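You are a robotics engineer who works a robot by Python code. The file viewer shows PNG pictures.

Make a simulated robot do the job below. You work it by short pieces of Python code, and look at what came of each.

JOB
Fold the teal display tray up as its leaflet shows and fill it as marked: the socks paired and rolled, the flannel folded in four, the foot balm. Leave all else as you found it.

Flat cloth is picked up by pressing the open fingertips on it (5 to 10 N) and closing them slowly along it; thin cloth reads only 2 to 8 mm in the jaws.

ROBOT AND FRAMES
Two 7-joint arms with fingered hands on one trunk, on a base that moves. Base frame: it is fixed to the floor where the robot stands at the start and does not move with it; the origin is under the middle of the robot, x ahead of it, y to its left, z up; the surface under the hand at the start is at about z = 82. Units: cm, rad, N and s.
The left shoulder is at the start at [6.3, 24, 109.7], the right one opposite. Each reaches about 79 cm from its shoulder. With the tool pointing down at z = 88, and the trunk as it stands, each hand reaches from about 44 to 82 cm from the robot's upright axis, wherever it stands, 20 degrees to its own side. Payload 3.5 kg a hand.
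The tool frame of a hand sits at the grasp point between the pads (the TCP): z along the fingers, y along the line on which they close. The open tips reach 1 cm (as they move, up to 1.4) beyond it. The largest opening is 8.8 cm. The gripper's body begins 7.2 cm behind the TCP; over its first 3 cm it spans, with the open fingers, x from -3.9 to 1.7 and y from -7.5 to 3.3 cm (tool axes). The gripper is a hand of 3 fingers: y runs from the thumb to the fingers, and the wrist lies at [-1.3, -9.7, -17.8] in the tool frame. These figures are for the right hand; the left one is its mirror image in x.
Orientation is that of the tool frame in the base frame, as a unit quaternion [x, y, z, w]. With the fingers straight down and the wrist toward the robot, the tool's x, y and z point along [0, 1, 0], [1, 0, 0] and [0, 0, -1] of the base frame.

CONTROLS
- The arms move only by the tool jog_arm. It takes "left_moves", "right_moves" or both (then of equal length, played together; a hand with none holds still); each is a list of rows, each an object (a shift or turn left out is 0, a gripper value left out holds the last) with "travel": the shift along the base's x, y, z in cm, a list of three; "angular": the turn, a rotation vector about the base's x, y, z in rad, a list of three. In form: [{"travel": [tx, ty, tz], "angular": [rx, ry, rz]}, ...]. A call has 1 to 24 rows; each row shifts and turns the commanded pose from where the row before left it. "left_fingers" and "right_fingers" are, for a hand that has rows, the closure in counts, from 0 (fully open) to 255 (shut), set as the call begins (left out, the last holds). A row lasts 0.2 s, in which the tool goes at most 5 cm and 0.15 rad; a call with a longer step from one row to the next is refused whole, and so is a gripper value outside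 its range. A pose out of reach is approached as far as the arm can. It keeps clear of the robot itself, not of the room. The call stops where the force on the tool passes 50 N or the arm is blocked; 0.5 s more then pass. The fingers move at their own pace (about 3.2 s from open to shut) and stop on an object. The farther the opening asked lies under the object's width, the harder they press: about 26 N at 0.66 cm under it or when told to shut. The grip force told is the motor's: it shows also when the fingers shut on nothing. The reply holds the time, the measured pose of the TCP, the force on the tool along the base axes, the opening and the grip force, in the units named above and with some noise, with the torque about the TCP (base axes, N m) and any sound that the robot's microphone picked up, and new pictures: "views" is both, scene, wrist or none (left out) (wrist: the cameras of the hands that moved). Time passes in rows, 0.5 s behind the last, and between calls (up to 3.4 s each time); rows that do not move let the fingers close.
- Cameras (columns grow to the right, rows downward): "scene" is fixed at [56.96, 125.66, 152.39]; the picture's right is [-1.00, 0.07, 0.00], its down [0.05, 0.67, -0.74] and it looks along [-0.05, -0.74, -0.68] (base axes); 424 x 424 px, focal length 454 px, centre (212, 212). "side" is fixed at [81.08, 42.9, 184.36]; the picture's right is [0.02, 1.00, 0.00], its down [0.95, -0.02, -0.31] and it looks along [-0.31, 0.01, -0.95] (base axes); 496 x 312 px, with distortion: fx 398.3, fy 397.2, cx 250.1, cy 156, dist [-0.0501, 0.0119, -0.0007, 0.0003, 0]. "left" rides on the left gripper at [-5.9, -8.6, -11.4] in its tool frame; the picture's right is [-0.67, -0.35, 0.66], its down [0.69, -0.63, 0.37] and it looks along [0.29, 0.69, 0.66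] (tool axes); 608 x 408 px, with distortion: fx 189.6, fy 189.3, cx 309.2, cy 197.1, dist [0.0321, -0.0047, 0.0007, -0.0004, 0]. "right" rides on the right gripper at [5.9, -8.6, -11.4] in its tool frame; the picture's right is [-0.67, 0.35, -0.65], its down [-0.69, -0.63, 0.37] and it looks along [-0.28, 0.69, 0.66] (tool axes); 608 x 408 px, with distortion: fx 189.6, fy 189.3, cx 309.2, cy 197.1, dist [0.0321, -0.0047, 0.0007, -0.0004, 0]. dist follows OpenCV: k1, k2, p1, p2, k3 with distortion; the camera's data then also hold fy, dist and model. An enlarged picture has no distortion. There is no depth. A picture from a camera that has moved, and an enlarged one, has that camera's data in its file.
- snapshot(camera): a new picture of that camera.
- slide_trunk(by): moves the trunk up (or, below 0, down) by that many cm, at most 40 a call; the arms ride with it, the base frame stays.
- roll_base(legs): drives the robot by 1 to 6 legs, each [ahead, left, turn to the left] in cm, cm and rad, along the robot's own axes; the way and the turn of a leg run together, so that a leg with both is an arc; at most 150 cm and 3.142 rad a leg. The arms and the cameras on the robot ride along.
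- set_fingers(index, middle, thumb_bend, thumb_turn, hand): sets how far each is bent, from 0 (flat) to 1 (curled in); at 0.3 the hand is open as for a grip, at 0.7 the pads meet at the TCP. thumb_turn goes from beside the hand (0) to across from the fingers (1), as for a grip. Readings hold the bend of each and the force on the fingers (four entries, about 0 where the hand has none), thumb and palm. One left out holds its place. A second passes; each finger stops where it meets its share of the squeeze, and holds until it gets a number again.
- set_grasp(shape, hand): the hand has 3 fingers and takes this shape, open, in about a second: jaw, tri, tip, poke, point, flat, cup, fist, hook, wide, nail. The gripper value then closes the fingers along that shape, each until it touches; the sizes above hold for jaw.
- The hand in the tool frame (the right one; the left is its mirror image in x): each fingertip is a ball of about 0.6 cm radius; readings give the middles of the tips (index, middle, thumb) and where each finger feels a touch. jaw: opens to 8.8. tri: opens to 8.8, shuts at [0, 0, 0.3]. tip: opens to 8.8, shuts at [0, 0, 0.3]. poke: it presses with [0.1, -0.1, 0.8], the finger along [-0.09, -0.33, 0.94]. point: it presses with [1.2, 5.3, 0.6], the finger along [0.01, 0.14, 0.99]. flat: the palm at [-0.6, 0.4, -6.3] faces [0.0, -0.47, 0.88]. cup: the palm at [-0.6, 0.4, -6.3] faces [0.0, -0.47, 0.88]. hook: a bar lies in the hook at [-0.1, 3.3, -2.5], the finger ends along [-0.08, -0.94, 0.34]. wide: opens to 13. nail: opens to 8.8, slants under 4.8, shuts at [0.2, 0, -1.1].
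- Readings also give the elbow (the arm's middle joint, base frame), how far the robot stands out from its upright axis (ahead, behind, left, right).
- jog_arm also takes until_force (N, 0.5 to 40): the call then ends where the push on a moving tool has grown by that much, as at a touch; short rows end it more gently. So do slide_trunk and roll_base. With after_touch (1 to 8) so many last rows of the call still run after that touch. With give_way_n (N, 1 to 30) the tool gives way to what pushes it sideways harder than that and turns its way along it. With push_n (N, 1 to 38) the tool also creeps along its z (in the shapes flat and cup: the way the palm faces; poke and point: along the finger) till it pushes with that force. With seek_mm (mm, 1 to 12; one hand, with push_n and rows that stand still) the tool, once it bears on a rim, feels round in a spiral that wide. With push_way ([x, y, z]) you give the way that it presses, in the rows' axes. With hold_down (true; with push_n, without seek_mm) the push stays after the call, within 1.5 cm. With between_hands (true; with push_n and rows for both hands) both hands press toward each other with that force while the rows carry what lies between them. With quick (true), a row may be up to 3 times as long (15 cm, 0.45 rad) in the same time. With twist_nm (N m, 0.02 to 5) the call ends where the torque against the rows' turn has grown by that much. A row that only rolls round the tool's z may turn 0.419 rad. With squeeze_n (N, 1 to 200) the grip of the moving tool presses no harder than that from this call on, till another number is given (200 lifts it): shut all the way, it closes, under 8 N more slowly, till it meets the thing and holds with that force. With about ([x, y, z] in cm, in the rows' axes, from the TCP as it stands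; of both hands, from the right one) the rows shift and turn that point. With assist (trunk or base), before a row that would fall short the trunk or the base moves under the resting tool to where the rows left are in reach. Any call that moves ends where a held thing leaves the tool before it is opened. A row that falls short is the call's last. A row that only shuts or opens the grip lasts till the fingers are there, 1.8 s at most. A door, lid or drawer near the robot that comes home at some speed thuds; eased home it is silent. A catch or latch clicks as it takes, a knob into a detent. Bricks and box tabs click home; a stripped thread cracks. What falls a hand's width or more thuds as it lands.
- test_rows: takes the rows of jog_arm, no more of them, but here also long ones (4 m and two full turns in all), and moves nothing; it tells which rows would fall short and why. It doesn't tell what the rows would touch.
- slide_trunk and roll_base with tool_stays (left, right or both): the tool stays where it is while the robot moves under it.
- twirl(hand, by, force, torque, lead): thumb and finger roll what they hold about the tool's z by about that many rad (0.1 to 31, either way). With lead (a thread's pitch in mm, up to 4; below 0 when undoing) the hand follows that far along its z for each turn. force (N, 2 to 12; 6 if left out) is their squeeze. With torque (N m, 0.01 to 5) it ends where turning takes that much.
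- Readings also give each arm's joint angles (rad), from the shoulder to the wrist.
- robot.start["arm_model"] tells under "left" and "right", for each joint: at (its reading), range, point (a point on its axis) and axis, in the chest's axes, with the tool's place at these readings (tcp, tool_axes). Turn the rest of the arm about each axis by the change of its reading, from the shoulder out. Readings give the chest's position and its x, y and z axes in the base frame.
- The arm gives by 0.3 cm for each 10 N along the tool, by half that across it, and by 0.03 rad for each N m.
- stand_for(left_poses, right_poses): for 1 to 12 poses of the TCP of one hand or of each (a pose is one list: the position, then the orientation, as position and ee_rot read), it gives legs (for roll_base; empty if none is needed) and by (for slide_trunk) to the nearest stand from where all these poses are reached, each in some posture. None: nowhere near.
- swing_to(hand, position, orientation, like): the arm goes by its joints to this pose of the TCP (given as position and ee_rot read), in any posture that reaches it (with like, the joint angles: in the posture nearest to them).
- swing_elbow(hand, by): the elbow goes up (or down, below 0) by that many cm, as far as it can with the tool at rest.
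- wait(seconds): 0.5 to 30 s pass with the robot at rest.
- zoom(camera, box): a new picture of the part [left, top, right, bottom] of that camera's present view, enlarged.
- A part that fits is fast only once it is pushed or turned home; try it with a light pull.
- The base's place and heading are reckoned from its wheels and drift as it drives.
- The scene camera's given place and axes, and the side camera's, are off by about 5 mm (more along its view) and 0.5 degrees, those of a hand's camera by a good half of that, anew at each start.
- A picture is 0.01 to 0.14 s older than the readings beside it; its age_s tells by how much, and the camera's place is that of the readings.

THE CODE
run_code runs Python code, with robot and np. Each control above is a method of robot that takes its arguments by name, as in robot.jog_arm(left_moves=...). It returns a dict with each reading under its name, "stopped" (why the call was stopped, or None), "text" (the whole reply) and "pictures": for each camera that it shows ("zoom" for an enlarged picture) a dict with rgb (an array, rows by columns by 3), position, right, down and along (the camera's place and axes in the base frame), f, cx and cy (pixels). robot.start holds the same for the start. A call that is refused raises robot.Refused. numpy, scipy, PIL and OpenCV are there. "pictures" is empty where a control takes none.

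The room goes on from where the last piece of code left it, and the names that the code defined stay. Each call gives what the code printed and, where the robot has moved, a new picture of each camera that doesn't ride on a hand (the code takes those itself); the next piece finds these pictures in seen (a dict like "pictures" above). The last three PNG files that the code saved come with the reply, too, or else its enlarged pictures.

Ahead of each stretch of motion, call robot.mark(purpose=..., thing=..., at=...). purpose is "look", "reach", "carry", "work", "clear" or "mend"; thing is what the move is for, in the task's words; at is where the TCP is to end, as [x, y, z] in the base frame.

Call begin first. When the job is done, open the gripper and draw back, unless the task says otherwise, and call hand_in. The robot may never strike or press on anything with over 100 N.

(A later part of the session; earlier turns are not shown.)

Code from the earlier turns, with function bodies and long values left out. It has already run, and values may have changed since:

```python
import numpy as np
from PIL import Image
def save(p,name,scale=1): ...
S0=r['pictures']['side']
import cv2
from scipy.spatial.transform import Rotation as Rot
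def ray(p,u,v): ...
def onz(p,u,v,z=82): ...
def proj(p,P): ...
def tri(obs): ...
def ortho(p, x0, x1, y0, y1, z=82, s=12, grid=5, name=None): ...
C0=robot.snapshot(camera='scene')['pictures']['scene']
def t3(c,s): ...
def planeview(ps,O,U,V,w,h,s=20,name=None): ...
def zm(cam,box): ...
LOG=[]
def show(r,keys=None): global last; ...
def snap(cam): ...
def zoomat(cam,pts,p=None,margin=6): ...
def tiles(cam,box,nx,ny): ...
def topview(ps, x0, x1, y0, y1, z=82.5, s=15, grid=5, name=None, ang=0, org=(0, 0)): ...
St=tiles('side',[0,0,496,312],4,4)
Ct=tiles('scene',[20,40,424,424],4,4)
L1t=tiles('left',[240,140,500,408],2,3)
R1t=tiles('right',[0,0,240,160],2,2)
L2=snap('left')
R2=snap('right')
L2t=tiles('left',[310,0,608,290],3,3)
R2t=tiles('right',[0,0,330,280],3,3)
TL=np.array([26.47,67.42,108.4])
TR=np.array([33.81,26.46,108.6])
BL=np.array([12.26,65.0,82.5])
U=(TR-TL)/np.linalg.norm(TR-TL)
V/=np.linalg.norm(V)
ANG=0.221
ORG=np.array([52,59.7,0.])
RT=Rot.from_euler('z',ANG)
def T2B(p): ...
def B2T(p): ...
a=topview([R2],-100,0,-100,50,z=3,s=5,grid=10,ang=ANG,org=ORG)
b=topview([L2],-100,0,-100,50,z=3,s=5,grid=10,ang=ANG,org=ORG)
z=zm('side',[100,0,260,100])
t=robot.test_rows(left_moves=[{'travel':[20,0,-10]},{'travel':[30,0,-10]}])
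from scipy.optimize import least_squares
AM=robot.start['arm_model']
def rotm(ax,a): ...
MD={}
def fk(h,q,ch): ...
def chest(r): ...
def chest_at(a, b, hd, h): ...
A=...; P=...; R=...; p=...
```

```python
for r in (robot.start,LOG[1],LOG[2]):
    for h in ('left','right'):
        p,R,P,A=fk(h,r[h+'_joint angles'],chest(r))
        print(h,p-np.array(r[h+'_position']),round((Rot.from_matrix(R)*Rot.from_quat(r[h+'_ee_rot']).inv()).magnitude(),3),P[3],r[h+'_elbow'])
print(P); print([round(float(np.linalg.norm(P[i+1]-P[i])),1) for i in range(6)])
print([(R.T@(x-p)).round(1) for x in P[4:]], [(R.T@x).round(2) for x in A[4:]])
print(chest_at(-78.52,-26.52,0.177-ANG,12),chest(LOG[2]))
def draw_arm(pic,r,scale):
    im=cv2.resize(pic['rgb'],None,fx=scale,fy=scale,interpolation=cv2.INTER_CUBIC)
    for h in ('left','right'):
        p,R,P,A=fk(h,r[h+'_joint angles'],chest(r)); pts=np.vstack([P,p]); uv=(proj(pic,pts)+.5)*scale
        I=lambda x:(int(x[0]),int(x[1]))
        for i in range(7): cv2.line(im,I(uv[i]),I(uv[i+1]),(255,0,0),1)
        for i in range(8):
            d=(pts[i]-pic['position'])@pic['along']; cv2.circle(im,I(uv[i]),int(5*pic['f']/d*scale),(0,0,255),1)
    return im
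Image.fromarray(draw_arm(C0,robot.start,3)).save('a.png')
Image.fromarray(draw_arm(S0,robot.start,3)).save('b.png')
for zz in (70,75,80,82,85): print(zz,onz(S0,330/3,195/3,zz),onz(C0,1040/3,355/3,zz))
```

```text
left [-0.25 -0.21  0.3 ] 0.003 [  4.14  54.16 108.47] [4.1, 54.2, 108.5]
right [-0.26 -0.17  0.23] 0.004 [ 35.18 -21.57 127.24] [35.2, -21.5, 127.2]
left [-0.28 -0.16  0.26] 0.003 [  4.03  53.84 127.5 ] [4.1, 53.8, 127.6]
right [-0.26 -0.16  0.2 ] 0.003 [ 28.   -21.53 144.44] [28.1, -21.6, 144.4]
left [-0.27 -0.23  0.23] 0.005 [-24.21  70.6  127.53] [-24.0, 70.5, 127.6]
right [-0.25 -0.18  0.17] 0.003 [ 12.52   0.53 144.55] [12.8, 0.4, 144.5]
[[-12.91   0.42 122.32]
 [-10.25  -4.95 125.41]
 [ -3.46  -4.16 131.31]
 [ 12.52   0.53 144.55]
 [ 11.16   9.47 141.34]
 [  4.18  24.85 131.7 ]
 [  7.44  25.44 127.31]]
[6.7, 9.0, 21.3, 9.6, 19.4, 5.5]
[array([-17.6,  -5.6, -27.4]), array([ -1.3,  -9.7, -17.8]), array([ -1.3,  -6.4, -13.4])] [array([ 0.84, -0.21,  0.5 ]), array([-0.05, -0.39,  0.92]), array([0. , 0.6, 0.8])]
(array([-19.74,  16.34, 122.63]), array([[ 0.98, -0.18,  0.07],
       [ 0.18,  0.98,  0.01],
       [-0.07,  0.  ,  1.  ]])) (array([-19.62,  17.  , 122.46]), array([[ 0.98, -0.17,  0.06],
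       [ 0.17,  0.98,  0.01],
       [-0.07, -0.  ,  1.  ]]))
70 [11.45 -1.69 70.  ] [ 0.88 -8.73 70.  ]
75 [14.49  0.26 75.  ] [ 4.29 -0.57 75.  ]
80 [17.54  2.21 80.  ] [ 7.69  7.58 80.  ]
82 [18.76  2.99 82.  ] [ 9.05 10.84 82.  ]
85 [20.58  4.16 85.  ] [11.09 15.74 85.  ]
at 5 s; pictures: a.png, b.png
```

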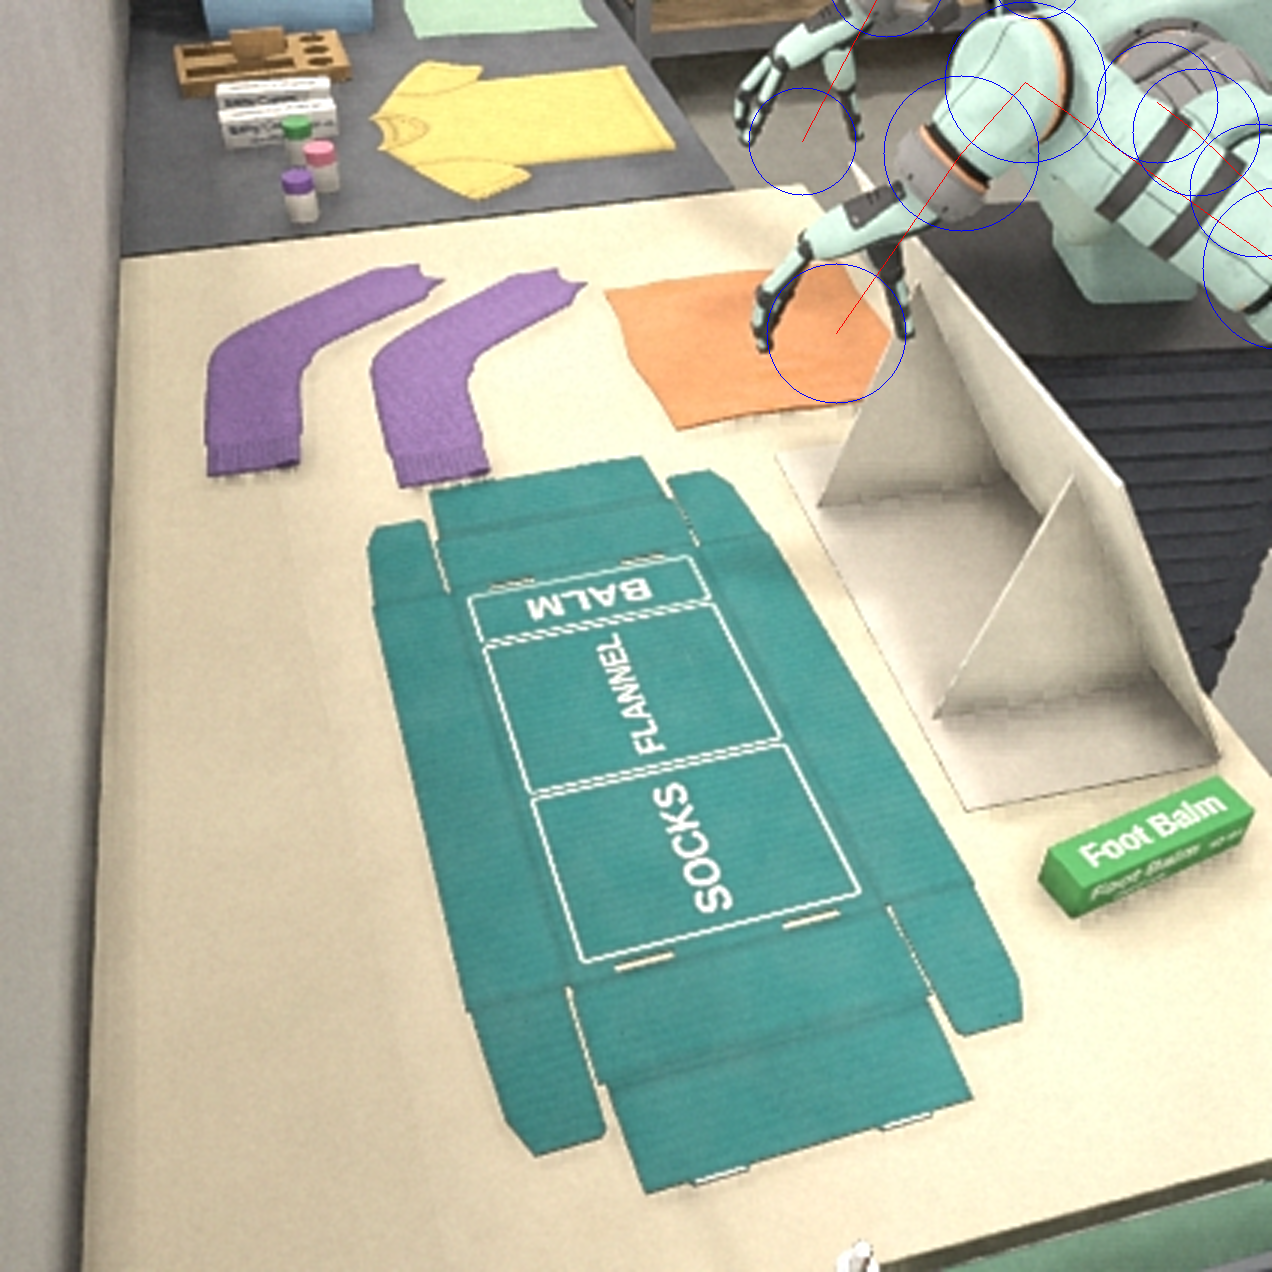

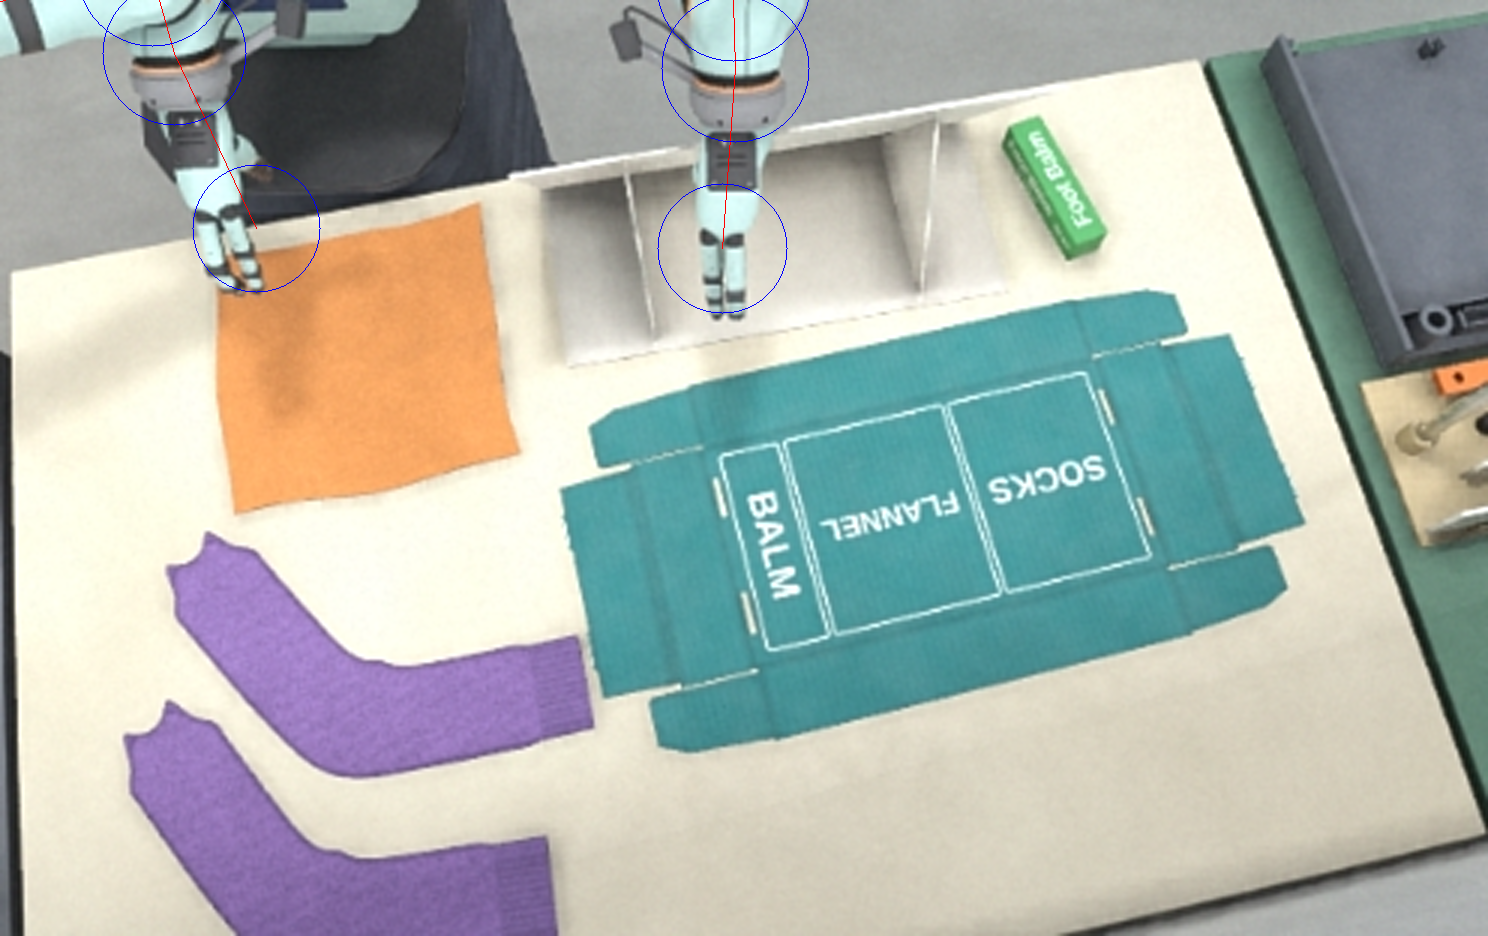

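```python
for h in MD:
    r=robot.start;p,R,P,A=fk(h,r[h+'_joint angles'],chest(r)); MD[h]['tcp']=MD[h]['tcp']+chest(r)[1].T@(np.array(r[h+'_position'])-p)
ZT=82.4
R_DOWN=np.array([[0,1,0],[1,0,0],[0,0,-1.]])
def ori(yaw=0,tilt=0,lean=0):
    # degrees, tray frame. yaw: way of tool y; tilt>0: z leans toward +y; lean>0: z leans toward +x(tool)
    return Rot.from_euler('z',ANG+np.radians(yaw)).as_matrix()@R_DOWN@Rot.from_euler('x',-tilt,degrees=True).as_matrix()@Rot.from_euler('y',lean,degrees=True).as_matrix()
def pose_tip(tipT,R,loc=(0,0,0)): return T2B(tipT)-R@np.array(loc,float),R
def jac(h,q,ch):
    p,R,P,A=fk(h,q,ch); return p,R,np.vstack([np.cross(A,p-P).T,20*A.T]),P
def ik(h,q0,ch,p,R,it=60):
    q=np.array(q0,float);lo,hi=MD[h]['rng'].T
    for i in range(it):
        pp,RR,J,P=jac(h,q,ch)
        e=np.r_[p-pp,20*Rot.from_matrix(R@RR.T).as_rotvec()]
        if np.linalg.norm(e)<0.02: break
        dq=J.T@np.linalg.solve(J@J.T+1.0*np.eye(6),e)
        m=np.abs(dq).max()
        if m>0.3: dq*=0.3/m
        q=np.clip(q+dq,lo+0.04,hi-0.04)
    return q,np.linalg.norm(e)
def spheres(h,q,ch):
    p,R,P,A=fk(h,q,ch);sx=1 if h=='right' else -1;S=[];N=[]
    def seg(a,b,r,n,nm):
        for t in np.linspace(0,1,n): S.append(np.r_[a+(b-a)*t,r]);N.append(nm)
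    seg(P[1],P[3],5.5,9,'upper');seg(P[3],P[4],5.5,4,'fore');seg(P[4],P[5],4.8,7,'fore');seg(P[6],P[6],3.7,1,'flange')
    tl=lambda v:p+R@(np.array(v)*[sx,1,1])
    seg(tl([-1.2,-3.8,-10]),tl([-1,-3,-8.8]),3.3,2,'palm');seg(tl([-.5,-0.5,-8]),tl([-.2,2,-5.5]),2.2,2,'palm')
    seg(tl([6.2,-9.3,-12.1]),tl([6.2,-9.3,-12.1]),2.0,1,'cam');seg(tl([6.2,-10.5,-13]),tl([1,-7,-14]),0.8,4,'stalk')
    return np.array(S),N
# obstacle points (tray frame)
def quad(a,b,c,d,n,m):
    a,b,c,d=map(np.array,(a,b,c,d));return np.array([(a+(b-a)*s)*(1-t)+(d+(c-d)*s)*t for s in np.linspace(0,1,n) for t in np.linspace(0,1,m)])
STAND=np.vstack([quad([-23.2,13.2,108.8],[-25.0,-28.6,108.8],[-40,-27.8,82.4],[-37.8,14.2,82.4],29,21),
 quad([-20.2,4.9,82.5],[-26.3,5.2,103],[-26.3,5.2,103],[-38,5.6,82.5],14,10),quad([-21.5,-20.3,82.5],[-27.5,-20,103],[-27.5,-20,103],[-39,-19.5,82.5],14,10)])
BALM=quad([-19.5,19,86.5],[-19.9,22.6,86.5],[-35,21,86.5],[-34.5,17.4,86.5],3,10)
OBS={'stand':T2B(STAND),'balm':T2B(BALM)}
def clear(h,q,ch):
    S,N=spheres(h,q,ch);best=(99,'','')
    for k,O in OBS.items():
        d=np.linalg.norm(S[:,None,:3]-O[None],axis=2).min(1)-S[:,3];i=d.argmin()
        if d[i]<best[0]:best=(round(float(d[i]),1),N[i],k)
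    St_=B2T(S[:,:3]);d=np.hypot(np.maximum(-40.5-St_[:,0],0),np.maximum(St_[:,2]-ZT,0))-S[:,3];i=d.argmin()
    if d[i]<best[0]:best=(round(float(d[i]),1),N[i],'table')
    return best
rng=np.random.default_rng(0)
def sols(h,ch,p,R,n=40):
    lo,hi=MD[h]['rng'].T;out=[]
    for i in range(n):
        q,e=ik(h,rng.uniform(lo,hi),ch,p,R)
        if e<0.05: out.append((clear(h,q,ch),round(float(np.minimum(q-lo,hi-q).min()),2),q,B2T(fk(h,q,ch)[2][3])))
    return sorted(out,key=lambda x:-min(x[0][0],6)-3*min(x[1],.5))
TH=(0,-2.3,0);IX=(0,2.3,0)
cands={'L far':('left',pose_tip([17,15,83],ori(0,-8),IX)),'L near':('left',pose_tip([-17,16,83],ori(-30,15),TH)),
'L end':('left',pose_tip([-1,33,83],ori(-70,15),TH)),'L pinch':('left',pose_tip([0,18.3,85],ori(-90,0))),'L hold':('left',pose_tip([0,8,83],ori(-60,0))),
'R hold':('right',pose_tip([0,-13,83],ori(70,0))),'R hold2':('right',pose_tip([0,-8,83],ori(80,20))),'R end':('right',pose_tip([-1,-33,83],ori(70,15),TH)),'R pinch':('right',pose_tip([0,-18.3,85],ori(90,0)))}
import time;t0=time.time()
for st in [(-61,-6,-0.045,-10),(-61,-6,-0.045,0),(-61,-6,-0.045,8)]:
    ch=chest_at(*st);print(st)
    for k,(h,(p,R)) in cands.items():
        s=sols(h,ch,p,R,16)
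        print('  ',k,len(s),s[0] if s else None)
print(time.time()-t0)
```

```text
(-61, -6, -0.045, -10)
   L far 4 ((3.9, 'palm', 'table'), 0.09, array([ 1.94,  0.9 , -1.67,  0.94, -1.8 ,  1.17, -2.91]), array([-19.37,  26.2 , 105.24]))
   L near 1 ((1.4, 'cam', 'stand'), 0.04, array([-1.11,  1.93,  1.27,  2.45,  0.94, -0.64,  1.27]), array([-42.92,  44.84, 107.99]))
   L end 8 ((4.8, 'palm', 'table'), 1.14, array([ 1.05,  1.42, -0.61,  1.18, -1.26,  1.55,  1.41]), array([-32.78,  42.93,  97.11]))
   L pinch 10 ((5.9, 'palm', 'table'), 1.21, array([ 1.54,  1.27, -1.06,  1.31, -1.44,  1.64,  1.48]), array([-26.  ,  37.71, 100.98]))
   L hold 6 ((3.9, 'palm', 'table'), 0.44, array([ 1.39,  1.15, -0.86,  1.67, -1.87,  1.29,  2.56]), array([-24.91,  36.43,  96.79]))
   R hold 10 ((3.9, 'palm', 'table'), 0.67, array([ 2.06,  0.89, -1.76,  1.43, -1.09,  0.83,  2.33]), array([-22.74, -41.55, 107.93]))
   R hold2 11 ((4.3, 'palm', 'table'), 1.02, array([ 1.84,  0.87, -1.55,  1.38, -0.73,  0.72,  1.86]), array([-22.09, -42.47, 102.36]))
   R end 6 ((4.8, 'palm', 'table'), 0.86, array([ 1.85,  1.33, -1.71,  1.43, -0.63,  0.96,  1.57]), array([-30.43, -52.83, 105.54]))
   R pinch 6 ((5.3, 'upper', 'stand'), 1.02, array([ 1.93,  0.93, -1.55,  1.24, -1.12,  1.3 ,  1.69]), array([-22.93, -43.3 , 105.4 ]))
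(-61, -6, -0.045, 0)
   L far 6 ((-1.0, 'upper', 'stand'), 0.27, array([ 1.63,  0.5 , -1.71,  0.31,  2.16, -1.01,  0.47]), array([-20.9 ,  17.85, 107.43]))
   L near 9 ((1.4, 'cam', 'stand'), 0.17, array([ 1.93,  1.48, -2.39,  2.35, -0.12, -0.68,  2.22]), array([-34.82,  40.87, 119.51]))
   L end 8 ((4.8, 'palm', 'table'), 0.8, array([ 0.88,  0.9 , -0.08,  0.83, -2.04,  1.85,  1.14]), array([-31.64,  36.4 ,  97.79]))
   L pinch 7 ((5.9, 'palm', 'table'), 0.73, array([ 1.05,  0.68, -0.16,  1.02,  2.09, -2.13, -0.57]), array([-27.05,  29.76,  97.33]))
   L hold 9 ((3.9, 'palm', 'table'), 0.52, array([ 1.39,  1.03, -1.32,  1.44, -1.58,  0.85,  2.48]), array([-26.31,  34.05, 107.76]))
   R hold 9 ((3.9, 'palm', 'table'), 0.75, array([ 1.48,  0.66, -1.29,  1.15,  2.11, -1.01, -0.38]), array([-24.81, -39.75, 105.71]))
   R hold2 7 ((3.2, 'upper', 'stand'), 0.98, array([ 1.52,  0.61, -1.5 ,  1.02, -0.7 ,  0.81,  1.55]), array([-24.34, -38.12, 105.53]))
   R end 9 ((4.8, 'palm', 'table'), 1.08, array([ 1.33,  1.04, -1.32,  1.11, -0.89,  1.04,  1.47]), array([-30.82, -50.25, 106.44]))
   R pinch 9 ((4.6, 'upper', 'stand'), 0.14, array([ 1.63,  0.69, -1.54,  0.93,  2.73, -1.26, -0.95]), array([-24.25, -39.36, 109.55]))
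(-61, -6, -0.045, 8)
   L far 0 None
   L near 6 ((1.4, 'cam', 'stand'), 0.45, array([ 0.19,  0.97, -0.47,  2.06,  0.79, -0.81,  0.59]), array([-49.06,  41.15, 100.48]))
   L end 0 None
   L pinch 10 ((5.9, 'palm', 'table'), 0.46, array([ 1.38,  0.71, -1.79,  0.49, -0.8 ,  1.45,  0.91]), array([-25.72,  26.42, 113.37]))
   L hold 8 ((3.9, 'palm', 'table'), 0.77, array([ 1.14,  0.77, -1.19,  1.1 , -1.61,  0.86,  2.23]), array([-28.34,  29.98, 109.5 ]))
   R hold 7 ((0.7, 'fore', 'stand'), 0.22, array([ 1.63,  0.3 , -2.34,  0.66, -0.01,  0.79,  1.47]), array([-25.85, -29.47, 115.72]))
   R hold2 0 None
   R end 12 ((4.8, 'palm', 'table'), 0.5, array([ 1.  ,  0.46, -0.11,  0.54,  1.87, -1.58, -1.06]), array([-31.45, -39.75, 104.3 ]))
   R pinch 0 None
4.361382007598877
at 5 s; pictures: none, as the robot has not moved
```

```python
def ik_like(h,ch,p,R,like,w=None):
    q,e=ik(h,like,ch,p,R,200)
    return q,e
def cur(h): return np.array(last[h+'_position'],float),Rot.from_quat(last[h+'_ee_rot']).as_matrix(),np.array(last[h+'_joint angles'],float)
def best_sol(h,ch,p,R,n=40,sign=-1):
    s=[x for x in sols(h,ch,p,R,n) if x[2][5]*sign>0]
    return s
for st in [(-61,-6,-0.045,-8),(-61,-4,-0.045,-8),(-60,-5,-0.045,-12)]:
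    ch=chest_at(*st);print(st)
    for k,(h,(p,R)) in cands.items():
        s=best_sol(h,ch,p,R,40)
        print('  ',k,len(s),s[0] if s else None)
```

```text
(-61, -6, -0.045, -8)
   L far 11 ((3.9, 'palm', 'table'), 0.85, array([ 1.74,  0.84, -1.32,  0.88,  1.76, -1.29,  0.88]), array([-19.51,  26.13, 103.08]))
   L near 1 ((1.4, 'cam', 'stand'), 0.04, array([-1.11,  1.99,  1.15,  2.42,  0.75, -0.6 ,  1.4 ]), array([-42.04,  44.35, 110.27]))
   L end 11 ((4.8, 'palm', 'table'), 0.32, array([ 0.91,  1.19, -0.21,  1.13,  2.54, -1.77, -0.66]), array([-32.2 ,  41.11,  93.49]))
   L pinch 8 ((5.9, 'palm', 'table'), 0.35, array([ 1.31,  1.12, -0.69,  1.26,  2.51, -1.82, -0.55]), array([-25.9 ,  36.64,  97.8 ]))
   L hold 6 ((3.9, 'palm', 'table'), 0.55, array([ 1.98,  1.22, -1.83,  1.65,  2.32, -0.7 , -0.26]), array([-25.14,  34.32, 110.35]))
   R hold 9 ((3.9, 'palm', 'table'), 0.52, array([ 1.89,  0.87, -1.58,  1.39,  2.34, -0.9 , -0.3 ]), array([-22.78, -41.99, 106.45]))
   R hold2 8 ((4.3, 'palm', 'table'), 0.33, array([ 1.64,  0.81, -1.31,  1.33,  2.53, -0.82, -0.76]), array([-22.7 , -42.41,  99.79]))
   R end 12 ((4.8, 'palm', 'table'), 0.52, array([ 1.15,  1.06, -0.57,  1.37,  2.34, -1.39, -0.54]), array([-31.11, -52.31,  93.7 ]))
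   R pinch 17 ((5.5, 'upper', 'stand'), 0.11, array([ 1.88,  0.89, -1.57,  1.2 ,  2.75, -1.27, -0.78]), array([-23.13, -42.73, 106.58]))
(-61, -4, -0.045, -8)
   L far 14 ((3.9, 'palm', 'table'), 0.84, array([ 1.6 ,  0.73, -0.9 ,  0.87,  1.49, -1.51,  0.93]), array([-19.15,  26.54,  99.19]))
   L near 2 ((1.4, 'cam', 'stand'), 0.07, array([-1.03,  2.07,  1.08,  2.44,  0.71, -0.67,  1.54]), array([-40.03,  45.35, 110.81]))
   L end 9 ((4.8, 'palm', 'table'), 0.36, array([ 0.89,  1.18, -0.2 ,  1.2 ,  2.5 , -1.71, -0.62]), array([-32.29,  43.03,  93.02]))
   L pinch 12 ((5.9, 'palm', 'table'), 0.16, array([ 1.61,  1.23, -1.26,  1.3 ,  2.7 , -1.49, -0.78]), array([-25.7 ,  38.66, 104.07]))
   L hold 13 ((3.9, 'palm', 'table'), 0.88, array([ 1.22,  0.93, -0.61,  1.63,  1.84, -1.5 ,  0.21]), array([-24.64,  35.45,  92.91]))
   R hold 10 ((3.9, 'palm', 'table'), 0.51, array([ 1.86,  0.91, -1.56,  1.41,  2.35, -0.93, -0.33]), array([-23.39, -41.39, 106.18]))
   R hold2 11 ((3.4, 'upper', 'stand'), 0.37, array([ 1.58,  0.84, -1.23,  1.34,  2.49, -0.89, -0.74]), array([-23.41, -41.72,  98.75]))
   R end 11 ((4.8, 'palm', 'table'), 0.04, array([ 2.04,  1.23, -2.17,  1.34, -2.82, -0.97, -1.42]), array([-29.5 , -48.39, 110.71]))
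   R pinch 9 ((4.2, 'upper', 'stand'), 0.33, array([ 1.67,  0.9 , -1.19,  1.2 ,  2.53, -1.48, -0.61]), array([-23.57, -42.37, 102.01]))
(-60, -5, -0.045, -12)
   L far 14 ((3.9, 'palm', 'table'), 1.03, array([ 1.83,  0.94, -1.28,  1.07,  1.78, -1.43,  1.03]), array([-18.13,  29.11, 100.69]))
   L near 0 None
   L end 12 ((4.8, 'palm', 'table'), 0.18, array([ 0.92,  1.38, -0.29,  1.29,  2.68, -1.64, -0.63]), array([-32.32,  44.37,  92.93]))
   L pinch 1 ((5.9, 'palm', 'table'), 0.15, array([ 1.64,  1.34, -1.13,  1.41,  2.72, -1.6 , -0.64]), array([-25.3,  39.4, 100.6]))
   L hold 9 ((-2.9, 'fore', 'stand'), 0.04, array([ 2.59, -0.08,  2.53,  1.74, -0.88, -1.66, -1.53]), array([-24.69,   0.11, 111.55]))
   R hold 11 ((2.6, 'upper', 'stand'), 0.81, array([ 1.6 ,  0.86, -0.91,  1.52,  2.05, -1.42,  0.09]), array([-21.27, -43.2 ,  94.53]))
   R hold2 14 ((2.5, 'upper', 'stand'), 0.63, array([ 1.53,  0.84, -0.94,  1.49,  2.23, -1.04, -0.41]), array([-21.66, -43.37,  92.37]))
   R end 17 ((4.8, 'palm', 'table'), 0.33, array([ 1.31,  1.29, -0.78,  1.49,  2.53, -1.27, -0.57]), array([-30.75, -54.06,  94.91]))
   R pinch 6 ((2.9, 'upper', 'stand'), 0.46, array([ 1.6 ,  0.88, -0.83,  1.33,  2.4 , -1.73, -0.3 ]), array([-21.48, -43.68,  95.1 ]))
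at 5 s; pictures: none, as the robot has not moved
```

```python
ch=chest(last);p0,R0,q0=cur('right')
for tgt,yw in [([-32,-50,118],45),([-28,-45,118],60),([-34,-55,116],40)]:
    p,R=pose_tip(tgt,ori(yw,5))
    s=best_sol('right',ch,p,R,40)
    s=sorted(s,key=lambda x:np.abs(x[2]-np.array([1.8,1.0,-1.5,1.5,2.1,-1.0,-0.2])).sum())
    q1=s[0][2];print(tgt,s[0])
    for t in np.linspace(0,1,9):
        q=q0+(q1-q0)*t;pp,RR,P,A=fk('right',q,ch);print('   ',B2T(pp),RR[:,2],clear('right',q,ch))
```

```text
[-32, -50, 118] ((23.7, 'palm', 'stand'), 0.58, array([ 1.79,  1.53, -1.51,  1.93,  2.25, -0.96,  0.14]), array([-62.64, -75.61, 134.7 ]))
    [-44.29 -22.49 113.69] [-0.  0. -1.] (18.2, 'palm', 'stand')
    [-49.49 -21.19 113.48] [-0.47  0.25 -0.84] (20.0, 'palm', 'stand')
    [-51.64 -17.68 118.42] [-0.64  0.64 -0.43] (23.3, 'palm', 'stand')
    [-47.7  -15.58 126.15] [-0.37  0.93  0.03] (25.1, 'palm', 'stand')
    [-38.62 -18.26 132.29] [0.21 0.94 0.26] (24.1, 'cam', 'stand')
    [-28.97 -26.24 133.31] [0.74 0.67 0.1 ] (23.3, 'palm', 'stand')
    [-23.79 -36.64 128.95] [ 0.89  0.3  -0.35] (21.5, 'palm', 'stand')
    [-25.33 -45.36 122.38] [ 0.59  0.06 -0.8 ] (21.6, 'palm', 'stand')
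    [-32. -50. 118.] [ 0.05  0.07 -1.  ] (23.7, 'palm', 'stand')
[-28, -45, 118] ((19.1, 'palm', 'stand'), 0.68, array([ 1.2 ,  1.03, -0.56,  1.65,  2.18, -1.63,  0.23]), array([-52.82, -70.88, 121.62]))
    [-44.29 -22.49 113.69] [-0.  0. -1.] (18.2, 'palm', 'stand')
    [-51.77 -16.25 114.78] [-0.56  0.31 -0.77] (22.2, 'palm', 'stand')
    [-54.58 -10.22 123.81] [-0.75  0.64 -0.18] (27.6, 'palm', 'stand')
    [-48.77  -8.62 135.73] [-0.39  0.82  0.43] (30.0, 'fore', 'stand')
    [-36.39 -13.48 142.9 ] [0.29 0.73 0.62] (27.2, 'cam', 'stand')
    [-24.25 -22.9  141.09] [0.84 0.47 0.28] (23.2, 'cam', 'stand')
    [-18.57 -32.7  132.49] [ 0.92  0.22 -0.33] (22.5, 'cam', 'stand')
    [-20.82 -40.   123.18] [ 0.55  0.1  -0.83] (19.6, 'palm', 'stand')
    [-28. -45. 118.] [ 0.03  0.08 -1.  ] (19.1, 'palm', 'stand')
[-34, -55, 116] ((27.4, 'palm', 'stand'), 0.51, array([ 1.97,  1.68, -1.81,  2.  ,  2.25, -0.85,  0.05]), array([-67.15, -76.94, 135.48]))
    [-44.29 -22.49 113.69] [-0.  0. -1.] (18.2, 'palm', 'stand')
    [-48.77 -22.59 113.26] [-0.45  0.24 -0.86] (19.4, 'palm', 'stand')
    [-50.56 -19.99 117.44] [-0.61  0.63 -0.48] (22.1, 'palm', 'stand')
    [-46.63 -18.36 124.37] [-0.34  0.94 -0.05] (23.5, 'palm', 'stand')
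    [-37.89 -21.49 130.16] [0.24 0.95 0.18] (22.9, 'palm', 'stand')
    [-28.82 -30.21 131.33] [0.76 0.65 0.06] (21.5, 'palm', 'stand')
    [-24.43 -41.54 127.24] [ 0.9   0.24 -0.35] (21.6, 'palm', 'stand')
    [-26.78 -50.76 120.66] [ 0.6 -0.  -0.8] (24.0, 'palm', 'stand')
    [-34. -55. 116.] [ 0.05  0.07 -1.  ] (27.4, 'palm', 'stand')
at 5 s; pictures: none, as the robot has not moved
```

```python
def legs_to(a,b,hd):
    x,y,th=last['robot x, y, heading'];G=T2B([a,b,0]);dth=ANG+hd-th
    d=Rot.from_euler('z',-(th+dth/2)).apply([G[0]-x,G[1]-y,0])
    k=1 if abs(dth)<1e-3 else (dth/2)/np.sin(dth/2)
    return [float(d[0]*k),float(d[1]*k),float(dth)]
def st():
    x,y,th=last['robot x, y, heading'];print(' robot T',B2T([x,y,0])[:2],round(th-ANG,3),'trunk',last['trunk travel left (down, up)'])
    for h in ('left','right'):
        p,R,q=cur(h);print(' ',h,'T',B2T(p),'q',q,'elbT',B2T(last[h+'_elbow']),clear(h,q,chest(last)))
p,R=pose_tip([-32,-50,118],ori(45,5))
robot.mark(purpose='reach',thing='teal display tray',at=[float(v) for v in p])
r=robot.swing_to(hand='right',position=p.tolist(),orientation=Rot.from_matrix(R).as_quat().tolist(),like=[1.6,1.3,-1.2,1.8,2.2,-1.15,0.15]);show(r);st()
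robot.mark(purpose='reach',thing='teal display tray',at=[float(v) for v in T2B([-14.5,-29.5,118])])
r=robot.roll_base(legs=[legs_to(-61,-6,-0.044)]);show(r);st()
```

```text
t 10.4 stopped None
  left [12.85, 64.82, 117.59] [0.642, 0.767, -0.001, 0.001] F [0.1, 0.2, -2.9] w 8.76 gf 0.0 elb [-24.0, 70.5, 127.4]
  right [31.72, 3.9, 118.0] [0.28, 0.959, 0.041, 0.014] F [1.0, 0.0, -1.7] w 8.79 gf 0.1 elb [8.5, -28.4, 131.8]
 robot T [-78.51 -26.55] -0.044 trunk [-30.0, 15.4]
  left T [-37.08  13.58 117.59] q [-0.26  1.7   0.68  2.05  1.99 -1.5   0.95] elbT [-71.78  27.2  127.4 ] (16.4, 'palm', 'stand')
  right T [-32.02 -50.   118.  ] q [ 1.54  1.51 -1.18  1.95  2.17 -1.08  0.27] elbT [-61.75 -76.42 131.8 ] (23.7, 'palm', 'stand')
t 12.9 stopped None
  left [24.83, 89.55, 117.57] [0.639, 0.769, -0.001, 0.001] F [0.2, 0.7, -2.3] w 8.76 gf 0.2 elb [-12.1, 94.8, 127.4]
  right [44.3, 28.77, 117.99] [0.275, 0.961, 0.041, 0.012] F [-0.7, -0.2, -1.3] w 8.79 gf 0.1 elb [21.3, -3.8, 131.8]
 robot T [-60.91  -5.27] -0.036 trunk [-29.9, 15.5]
  left T [-19.97  35.08 117.57] q [-0.26  1.7   0.68  2.05  1.99 -1.5   0.95] elbT [-54.85  48.3  127.4 ] (24.5, 'palm', 'stand')
  right T [-14.29 -28.49 117.99] q [ 1.54  1.51 -1.17  1.95  2.18 -1.08  0.26] elbT [-43.87 -55.23 131.8 ] (16.6, 'palm', 'stand')
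at 13 s; pictures: scene, side
```

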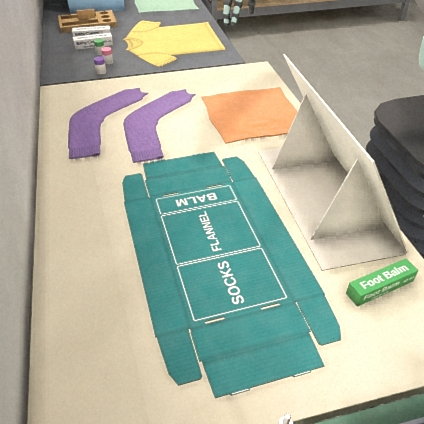

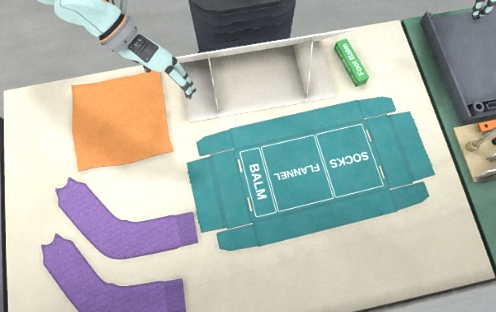

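```python
def tiles_for(cam,ptsT,nx=2,ny=2,p=None):
    p=p or snap(cam);P=T2B(ptsT);uv=proj(p,P);H,W=p['rgb'].shape[:2]
    ok=((P-p['position'])@p['along']>1)&(uv[:,0]>-5)&(uv[:,0]<W+5)&(uv[:,1]>-5)&(uv[:,1]<H+5)
    uv=uv[ok];l,t=np.maximum(uv.min(0)-6,0);r_,b=np.minimum(uv.max(0)+6,[W,H])
    return tiles(cam,[l,t,r_,b],nx,ny)
BLK=quad([-17,33,82.6],[-17,-33,82.6],[17,-33,82.6],[17,33,82.6],30,15)
L3=snap('left');R3=snap('right')
L3t=tiles_for('left',BLK,2,2,L3);R3t=tiles_for('right',BLK,3,3,R3); r3=last
topview(L3t,-25,25,-40,40,z=82.6,s=18,ang=ANG,org=ORG,name='o1.png')
topview(R3t,-25,25,-40,40,z=82.6,s=18,ang=ANG,org=ORG,name='o2.png')
z=zm('scene',[330,80,424,260]);save(z,'z1.png',2)
```

```text
at 13 s; pictures: o1.png, o2.png, z1.png
```

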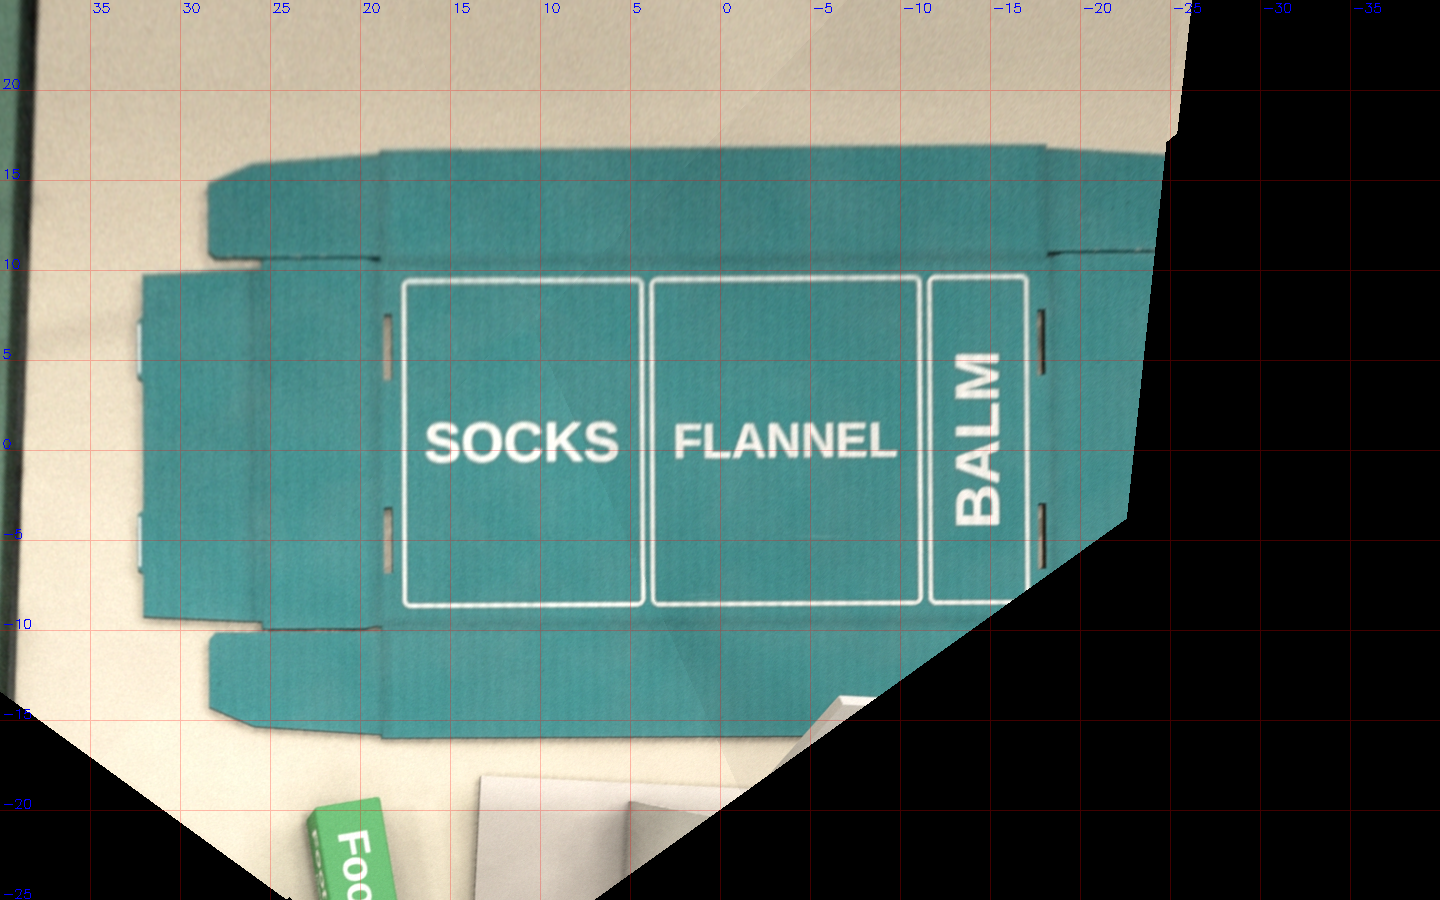

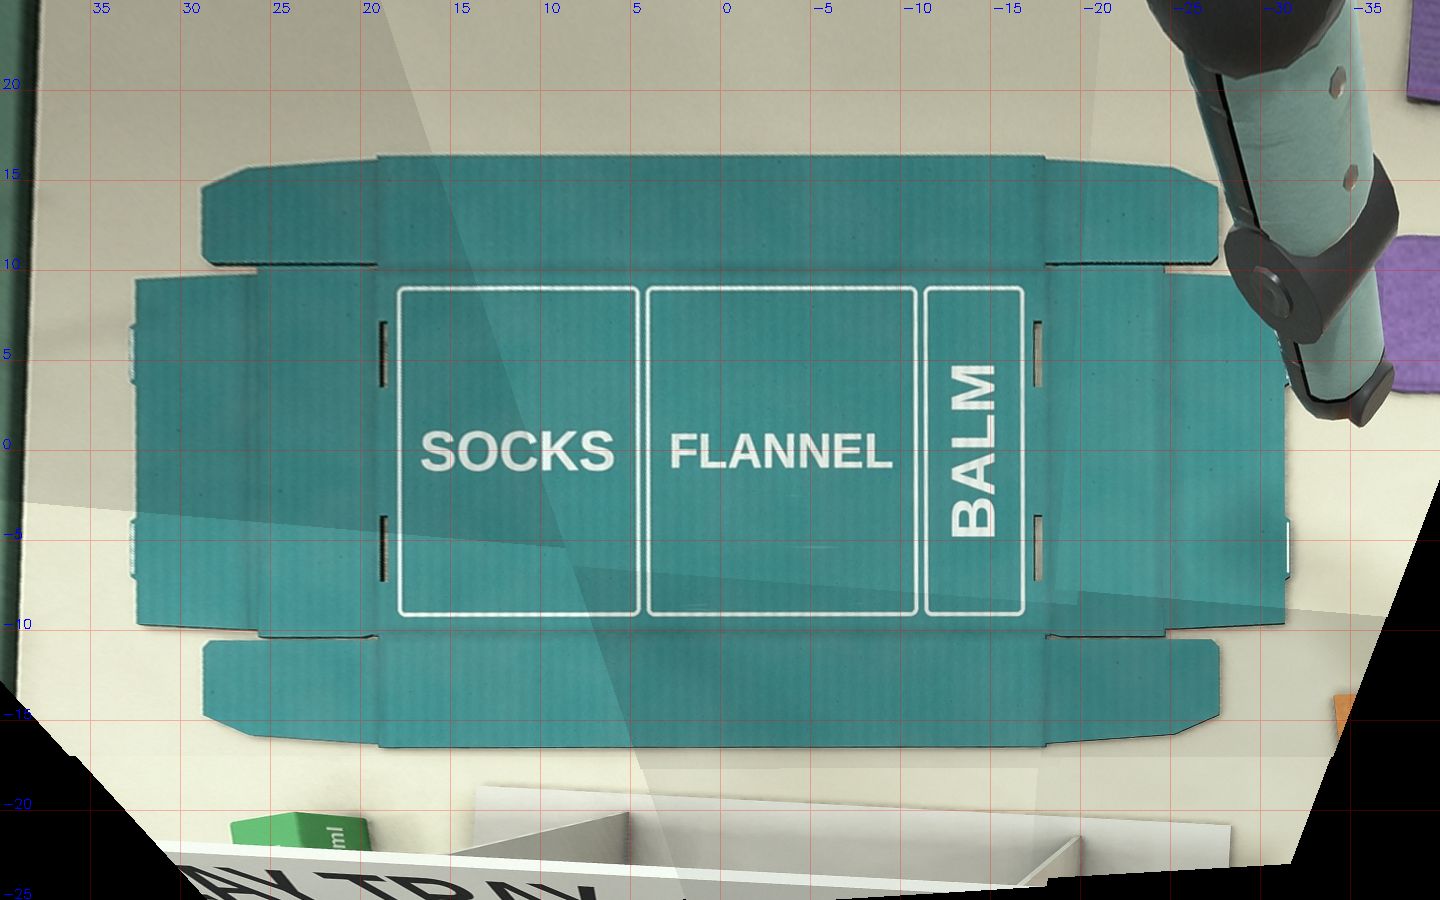

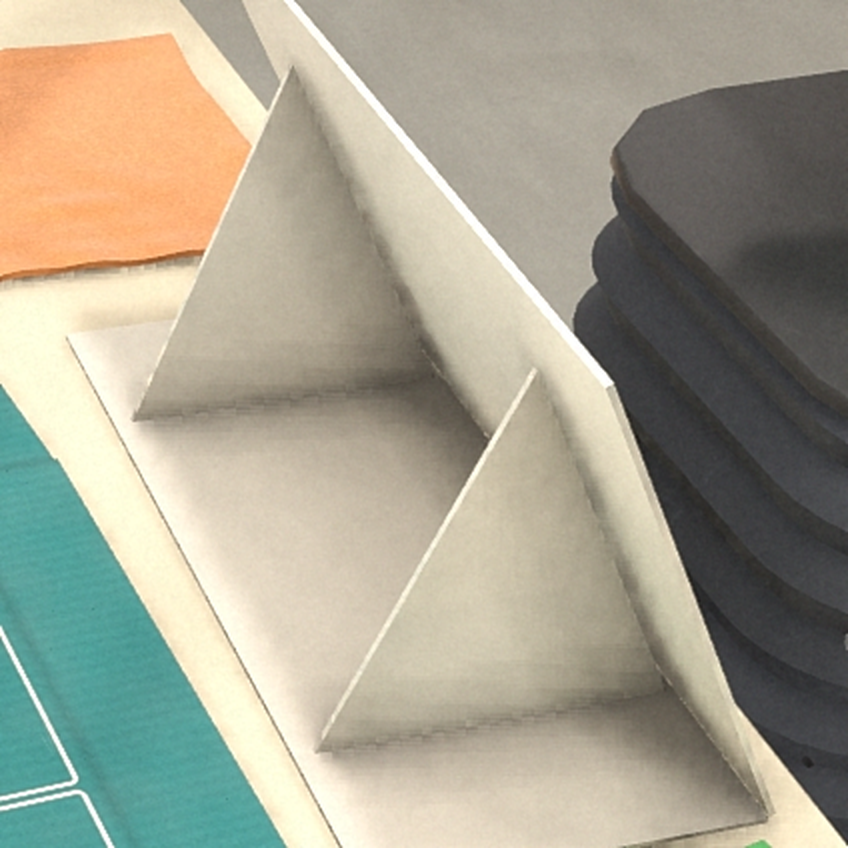

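```python
def campose(p):
    M=np.stack([p['right'],p['down'],p['along']],1).astype(float);return np.array(p['position'],float),Rot.from_matrix(M).as_matrix()
SC=18
def gray(im):
    g=cv2.cvtColor(im,cv2.COLOR_RGB2GRAY).astype(np.float32);g=np.log(g+20)
    return cv2.GaussianBlur(g,(0,0),1.2)-cv2.GaussianBlur(g,(0,0),8)
def tv(ps,z=82.6): return topview(ps,-25,25,-40,40,z=z,s=SC,grid=0,ang=ANG,org=ORG)
REF=tv(R3t);gR=gray(REF)
mask=np.zeros(gR.shape,np.uint8);mask[int((25-9.8)*SC):int((25+9.8)*SC),int((40-18.3)*SC):int((40+17.2)*SC)]=1
fp=cv2.goodFeaturesToTrack(gR,80,0.05,22,mask=mask)[:,0]
px2T=lambda uv:np.stack([25-(uv[:,1]+.5)/SC,40-(uv[:,0]+.5)/SC],1)
def match(g,uv,w=18,s=34,thr=0.85):
    out={}
    for i,(u,v) in enumerate(uv.astype(int)):
        t=gR[v-w:v+w+1,u-w:u+w+1];S=g[v-w-s:v+w+s+1,u-w-s:u+w+s+1]
        c=cv2.matchTemplate(S,t,cv2.TM_CCOEFF_NORMED);j,k=np.unravel_index(c.argmax(),c.shape)
        if c[j,k]<thr or min(j,k)<1 or max(j,k)>2*s-1: continue
        dx=(c[j,k-1]-c[j,k+1])/(2*(c[j,k-1]-2*c[j,k]+c[j,k+1]));dy=(c[j-1,k]-c[j+1,k])/(2*(c[j-1,k]-2*c[j,k]+c[j+1,k]))
        out[i]=np.array([u+k-s+dx,v+j-s+dy])
    if len(out)>6:
        ids=list(out);H,m=cv2.findHomography(uv[ids],np.array([out[i] for i in ids]),cv2.RANSAC,1.5)
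        out={i:out[i] for i,k in zip(ids,m[:,0]) if k}
    return out
VIEWS=[]
def addview(cam,ps,station,z=82.6,s=34):
    m=match(gray(tv(ps,z)),fp,s=s);ids=np.array(list(m));P=T2B(np.c_[px2T(np.array([m[i] for i in ids])),np.full(len(ids),z)])
    o,M=campose(ps[0]);d=(P-o)@M;d/=np.linalg.norm(d,axis=1,keepdims=True)
    VIEWS.append(dict(cam=cam,o=o,M=M,d=d,ids=ids,st=station));print(cam,station,len(ids))
addview('side',St,0);addview('scene',Ct,0);addview('left',L1t,0);addview('right',R1t,0);addview('left',L3t,1);addview('right',R3t,1)
CAMS=['side','scene','left','right']
def solve():
    n=len(fp);P0=T2B(np.c_[px2T(fp),np.full(n,82.6)])[:,:2]
    def un(x): return x[:24].reshape(4,6),x[24],x[25:28],x[28:].reshape(n,2)
    def res(x):
        C,z,D,P=un(x);P=np.c_[P,np.full(n,z)];out=[]
        for k,v in enumerate(VIEWS):
            c=C[CAMS.index(v['cam'])];o=v['o']+v['M']@c[:3];M=v['M']@Rot.from_rotvec(c[3:]).as_matrix()
            if v['st']==0:
                Rd=Rot.from_euler('z',D[2]).as_matrix();o=Rd@(o-ORG)+ORG+[D[0],D[1],0];M=Rd@M
            e=(P[v['ids']]-o)@M;L=np.linalg.norm(e,axis=1,keepdims=True);out.append(((e/L-v['d'])*L/0.04).ravel())
        out.append((C/np.array([[.5,.5,.8,.009,.009,.009]]*2+[[.3,.3,.4,.005,.005,.005]]*2)).ravel());out.append(D/[1,1,.02])
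        return np.concatenate(out)
    s=least_squares(res,np.r_[np.zeros(24),82.6,0,0,0,P0.ravel()],loss='soft_l1')
    cov=np.linalg.inv(s.jac.T@s.jac);print('rms',np.sqrt(np.mean(s.fun**2)),'sd z',np.sqrt(cov[24,24]))
    C,z,D,P=un(s.x);print(C[:,:3],np.degrees(C[:,3:]),z,D,np.degrees(D[2]));return C,z,D,P
CC,ZB,DD,PP=solve()
```

```text
side 0 47
scene 0 48
left 0 36
right 0 24
left 1 45
right 1 50
rms 0.15498728220133853 sd z 0.300279601179858
[[ 0.11 -0.02  0.15]
 [-0.57 -0.35  0.07]
 [ 0.07  0.15 -0.41]
 [ 0.05  0.2   0.16]] [[-0.15  0.01 -0.17]
 [-0.42  0.19 -0.24]
 [-0.04 -0.11  0.31]
 [-0.03 -0.01 -0.03]] 82.45344984436639 [-0.15  0.2   0.  ] 0.02848654756442091
at 13 s; pictures: none, as the robot has not moved
```

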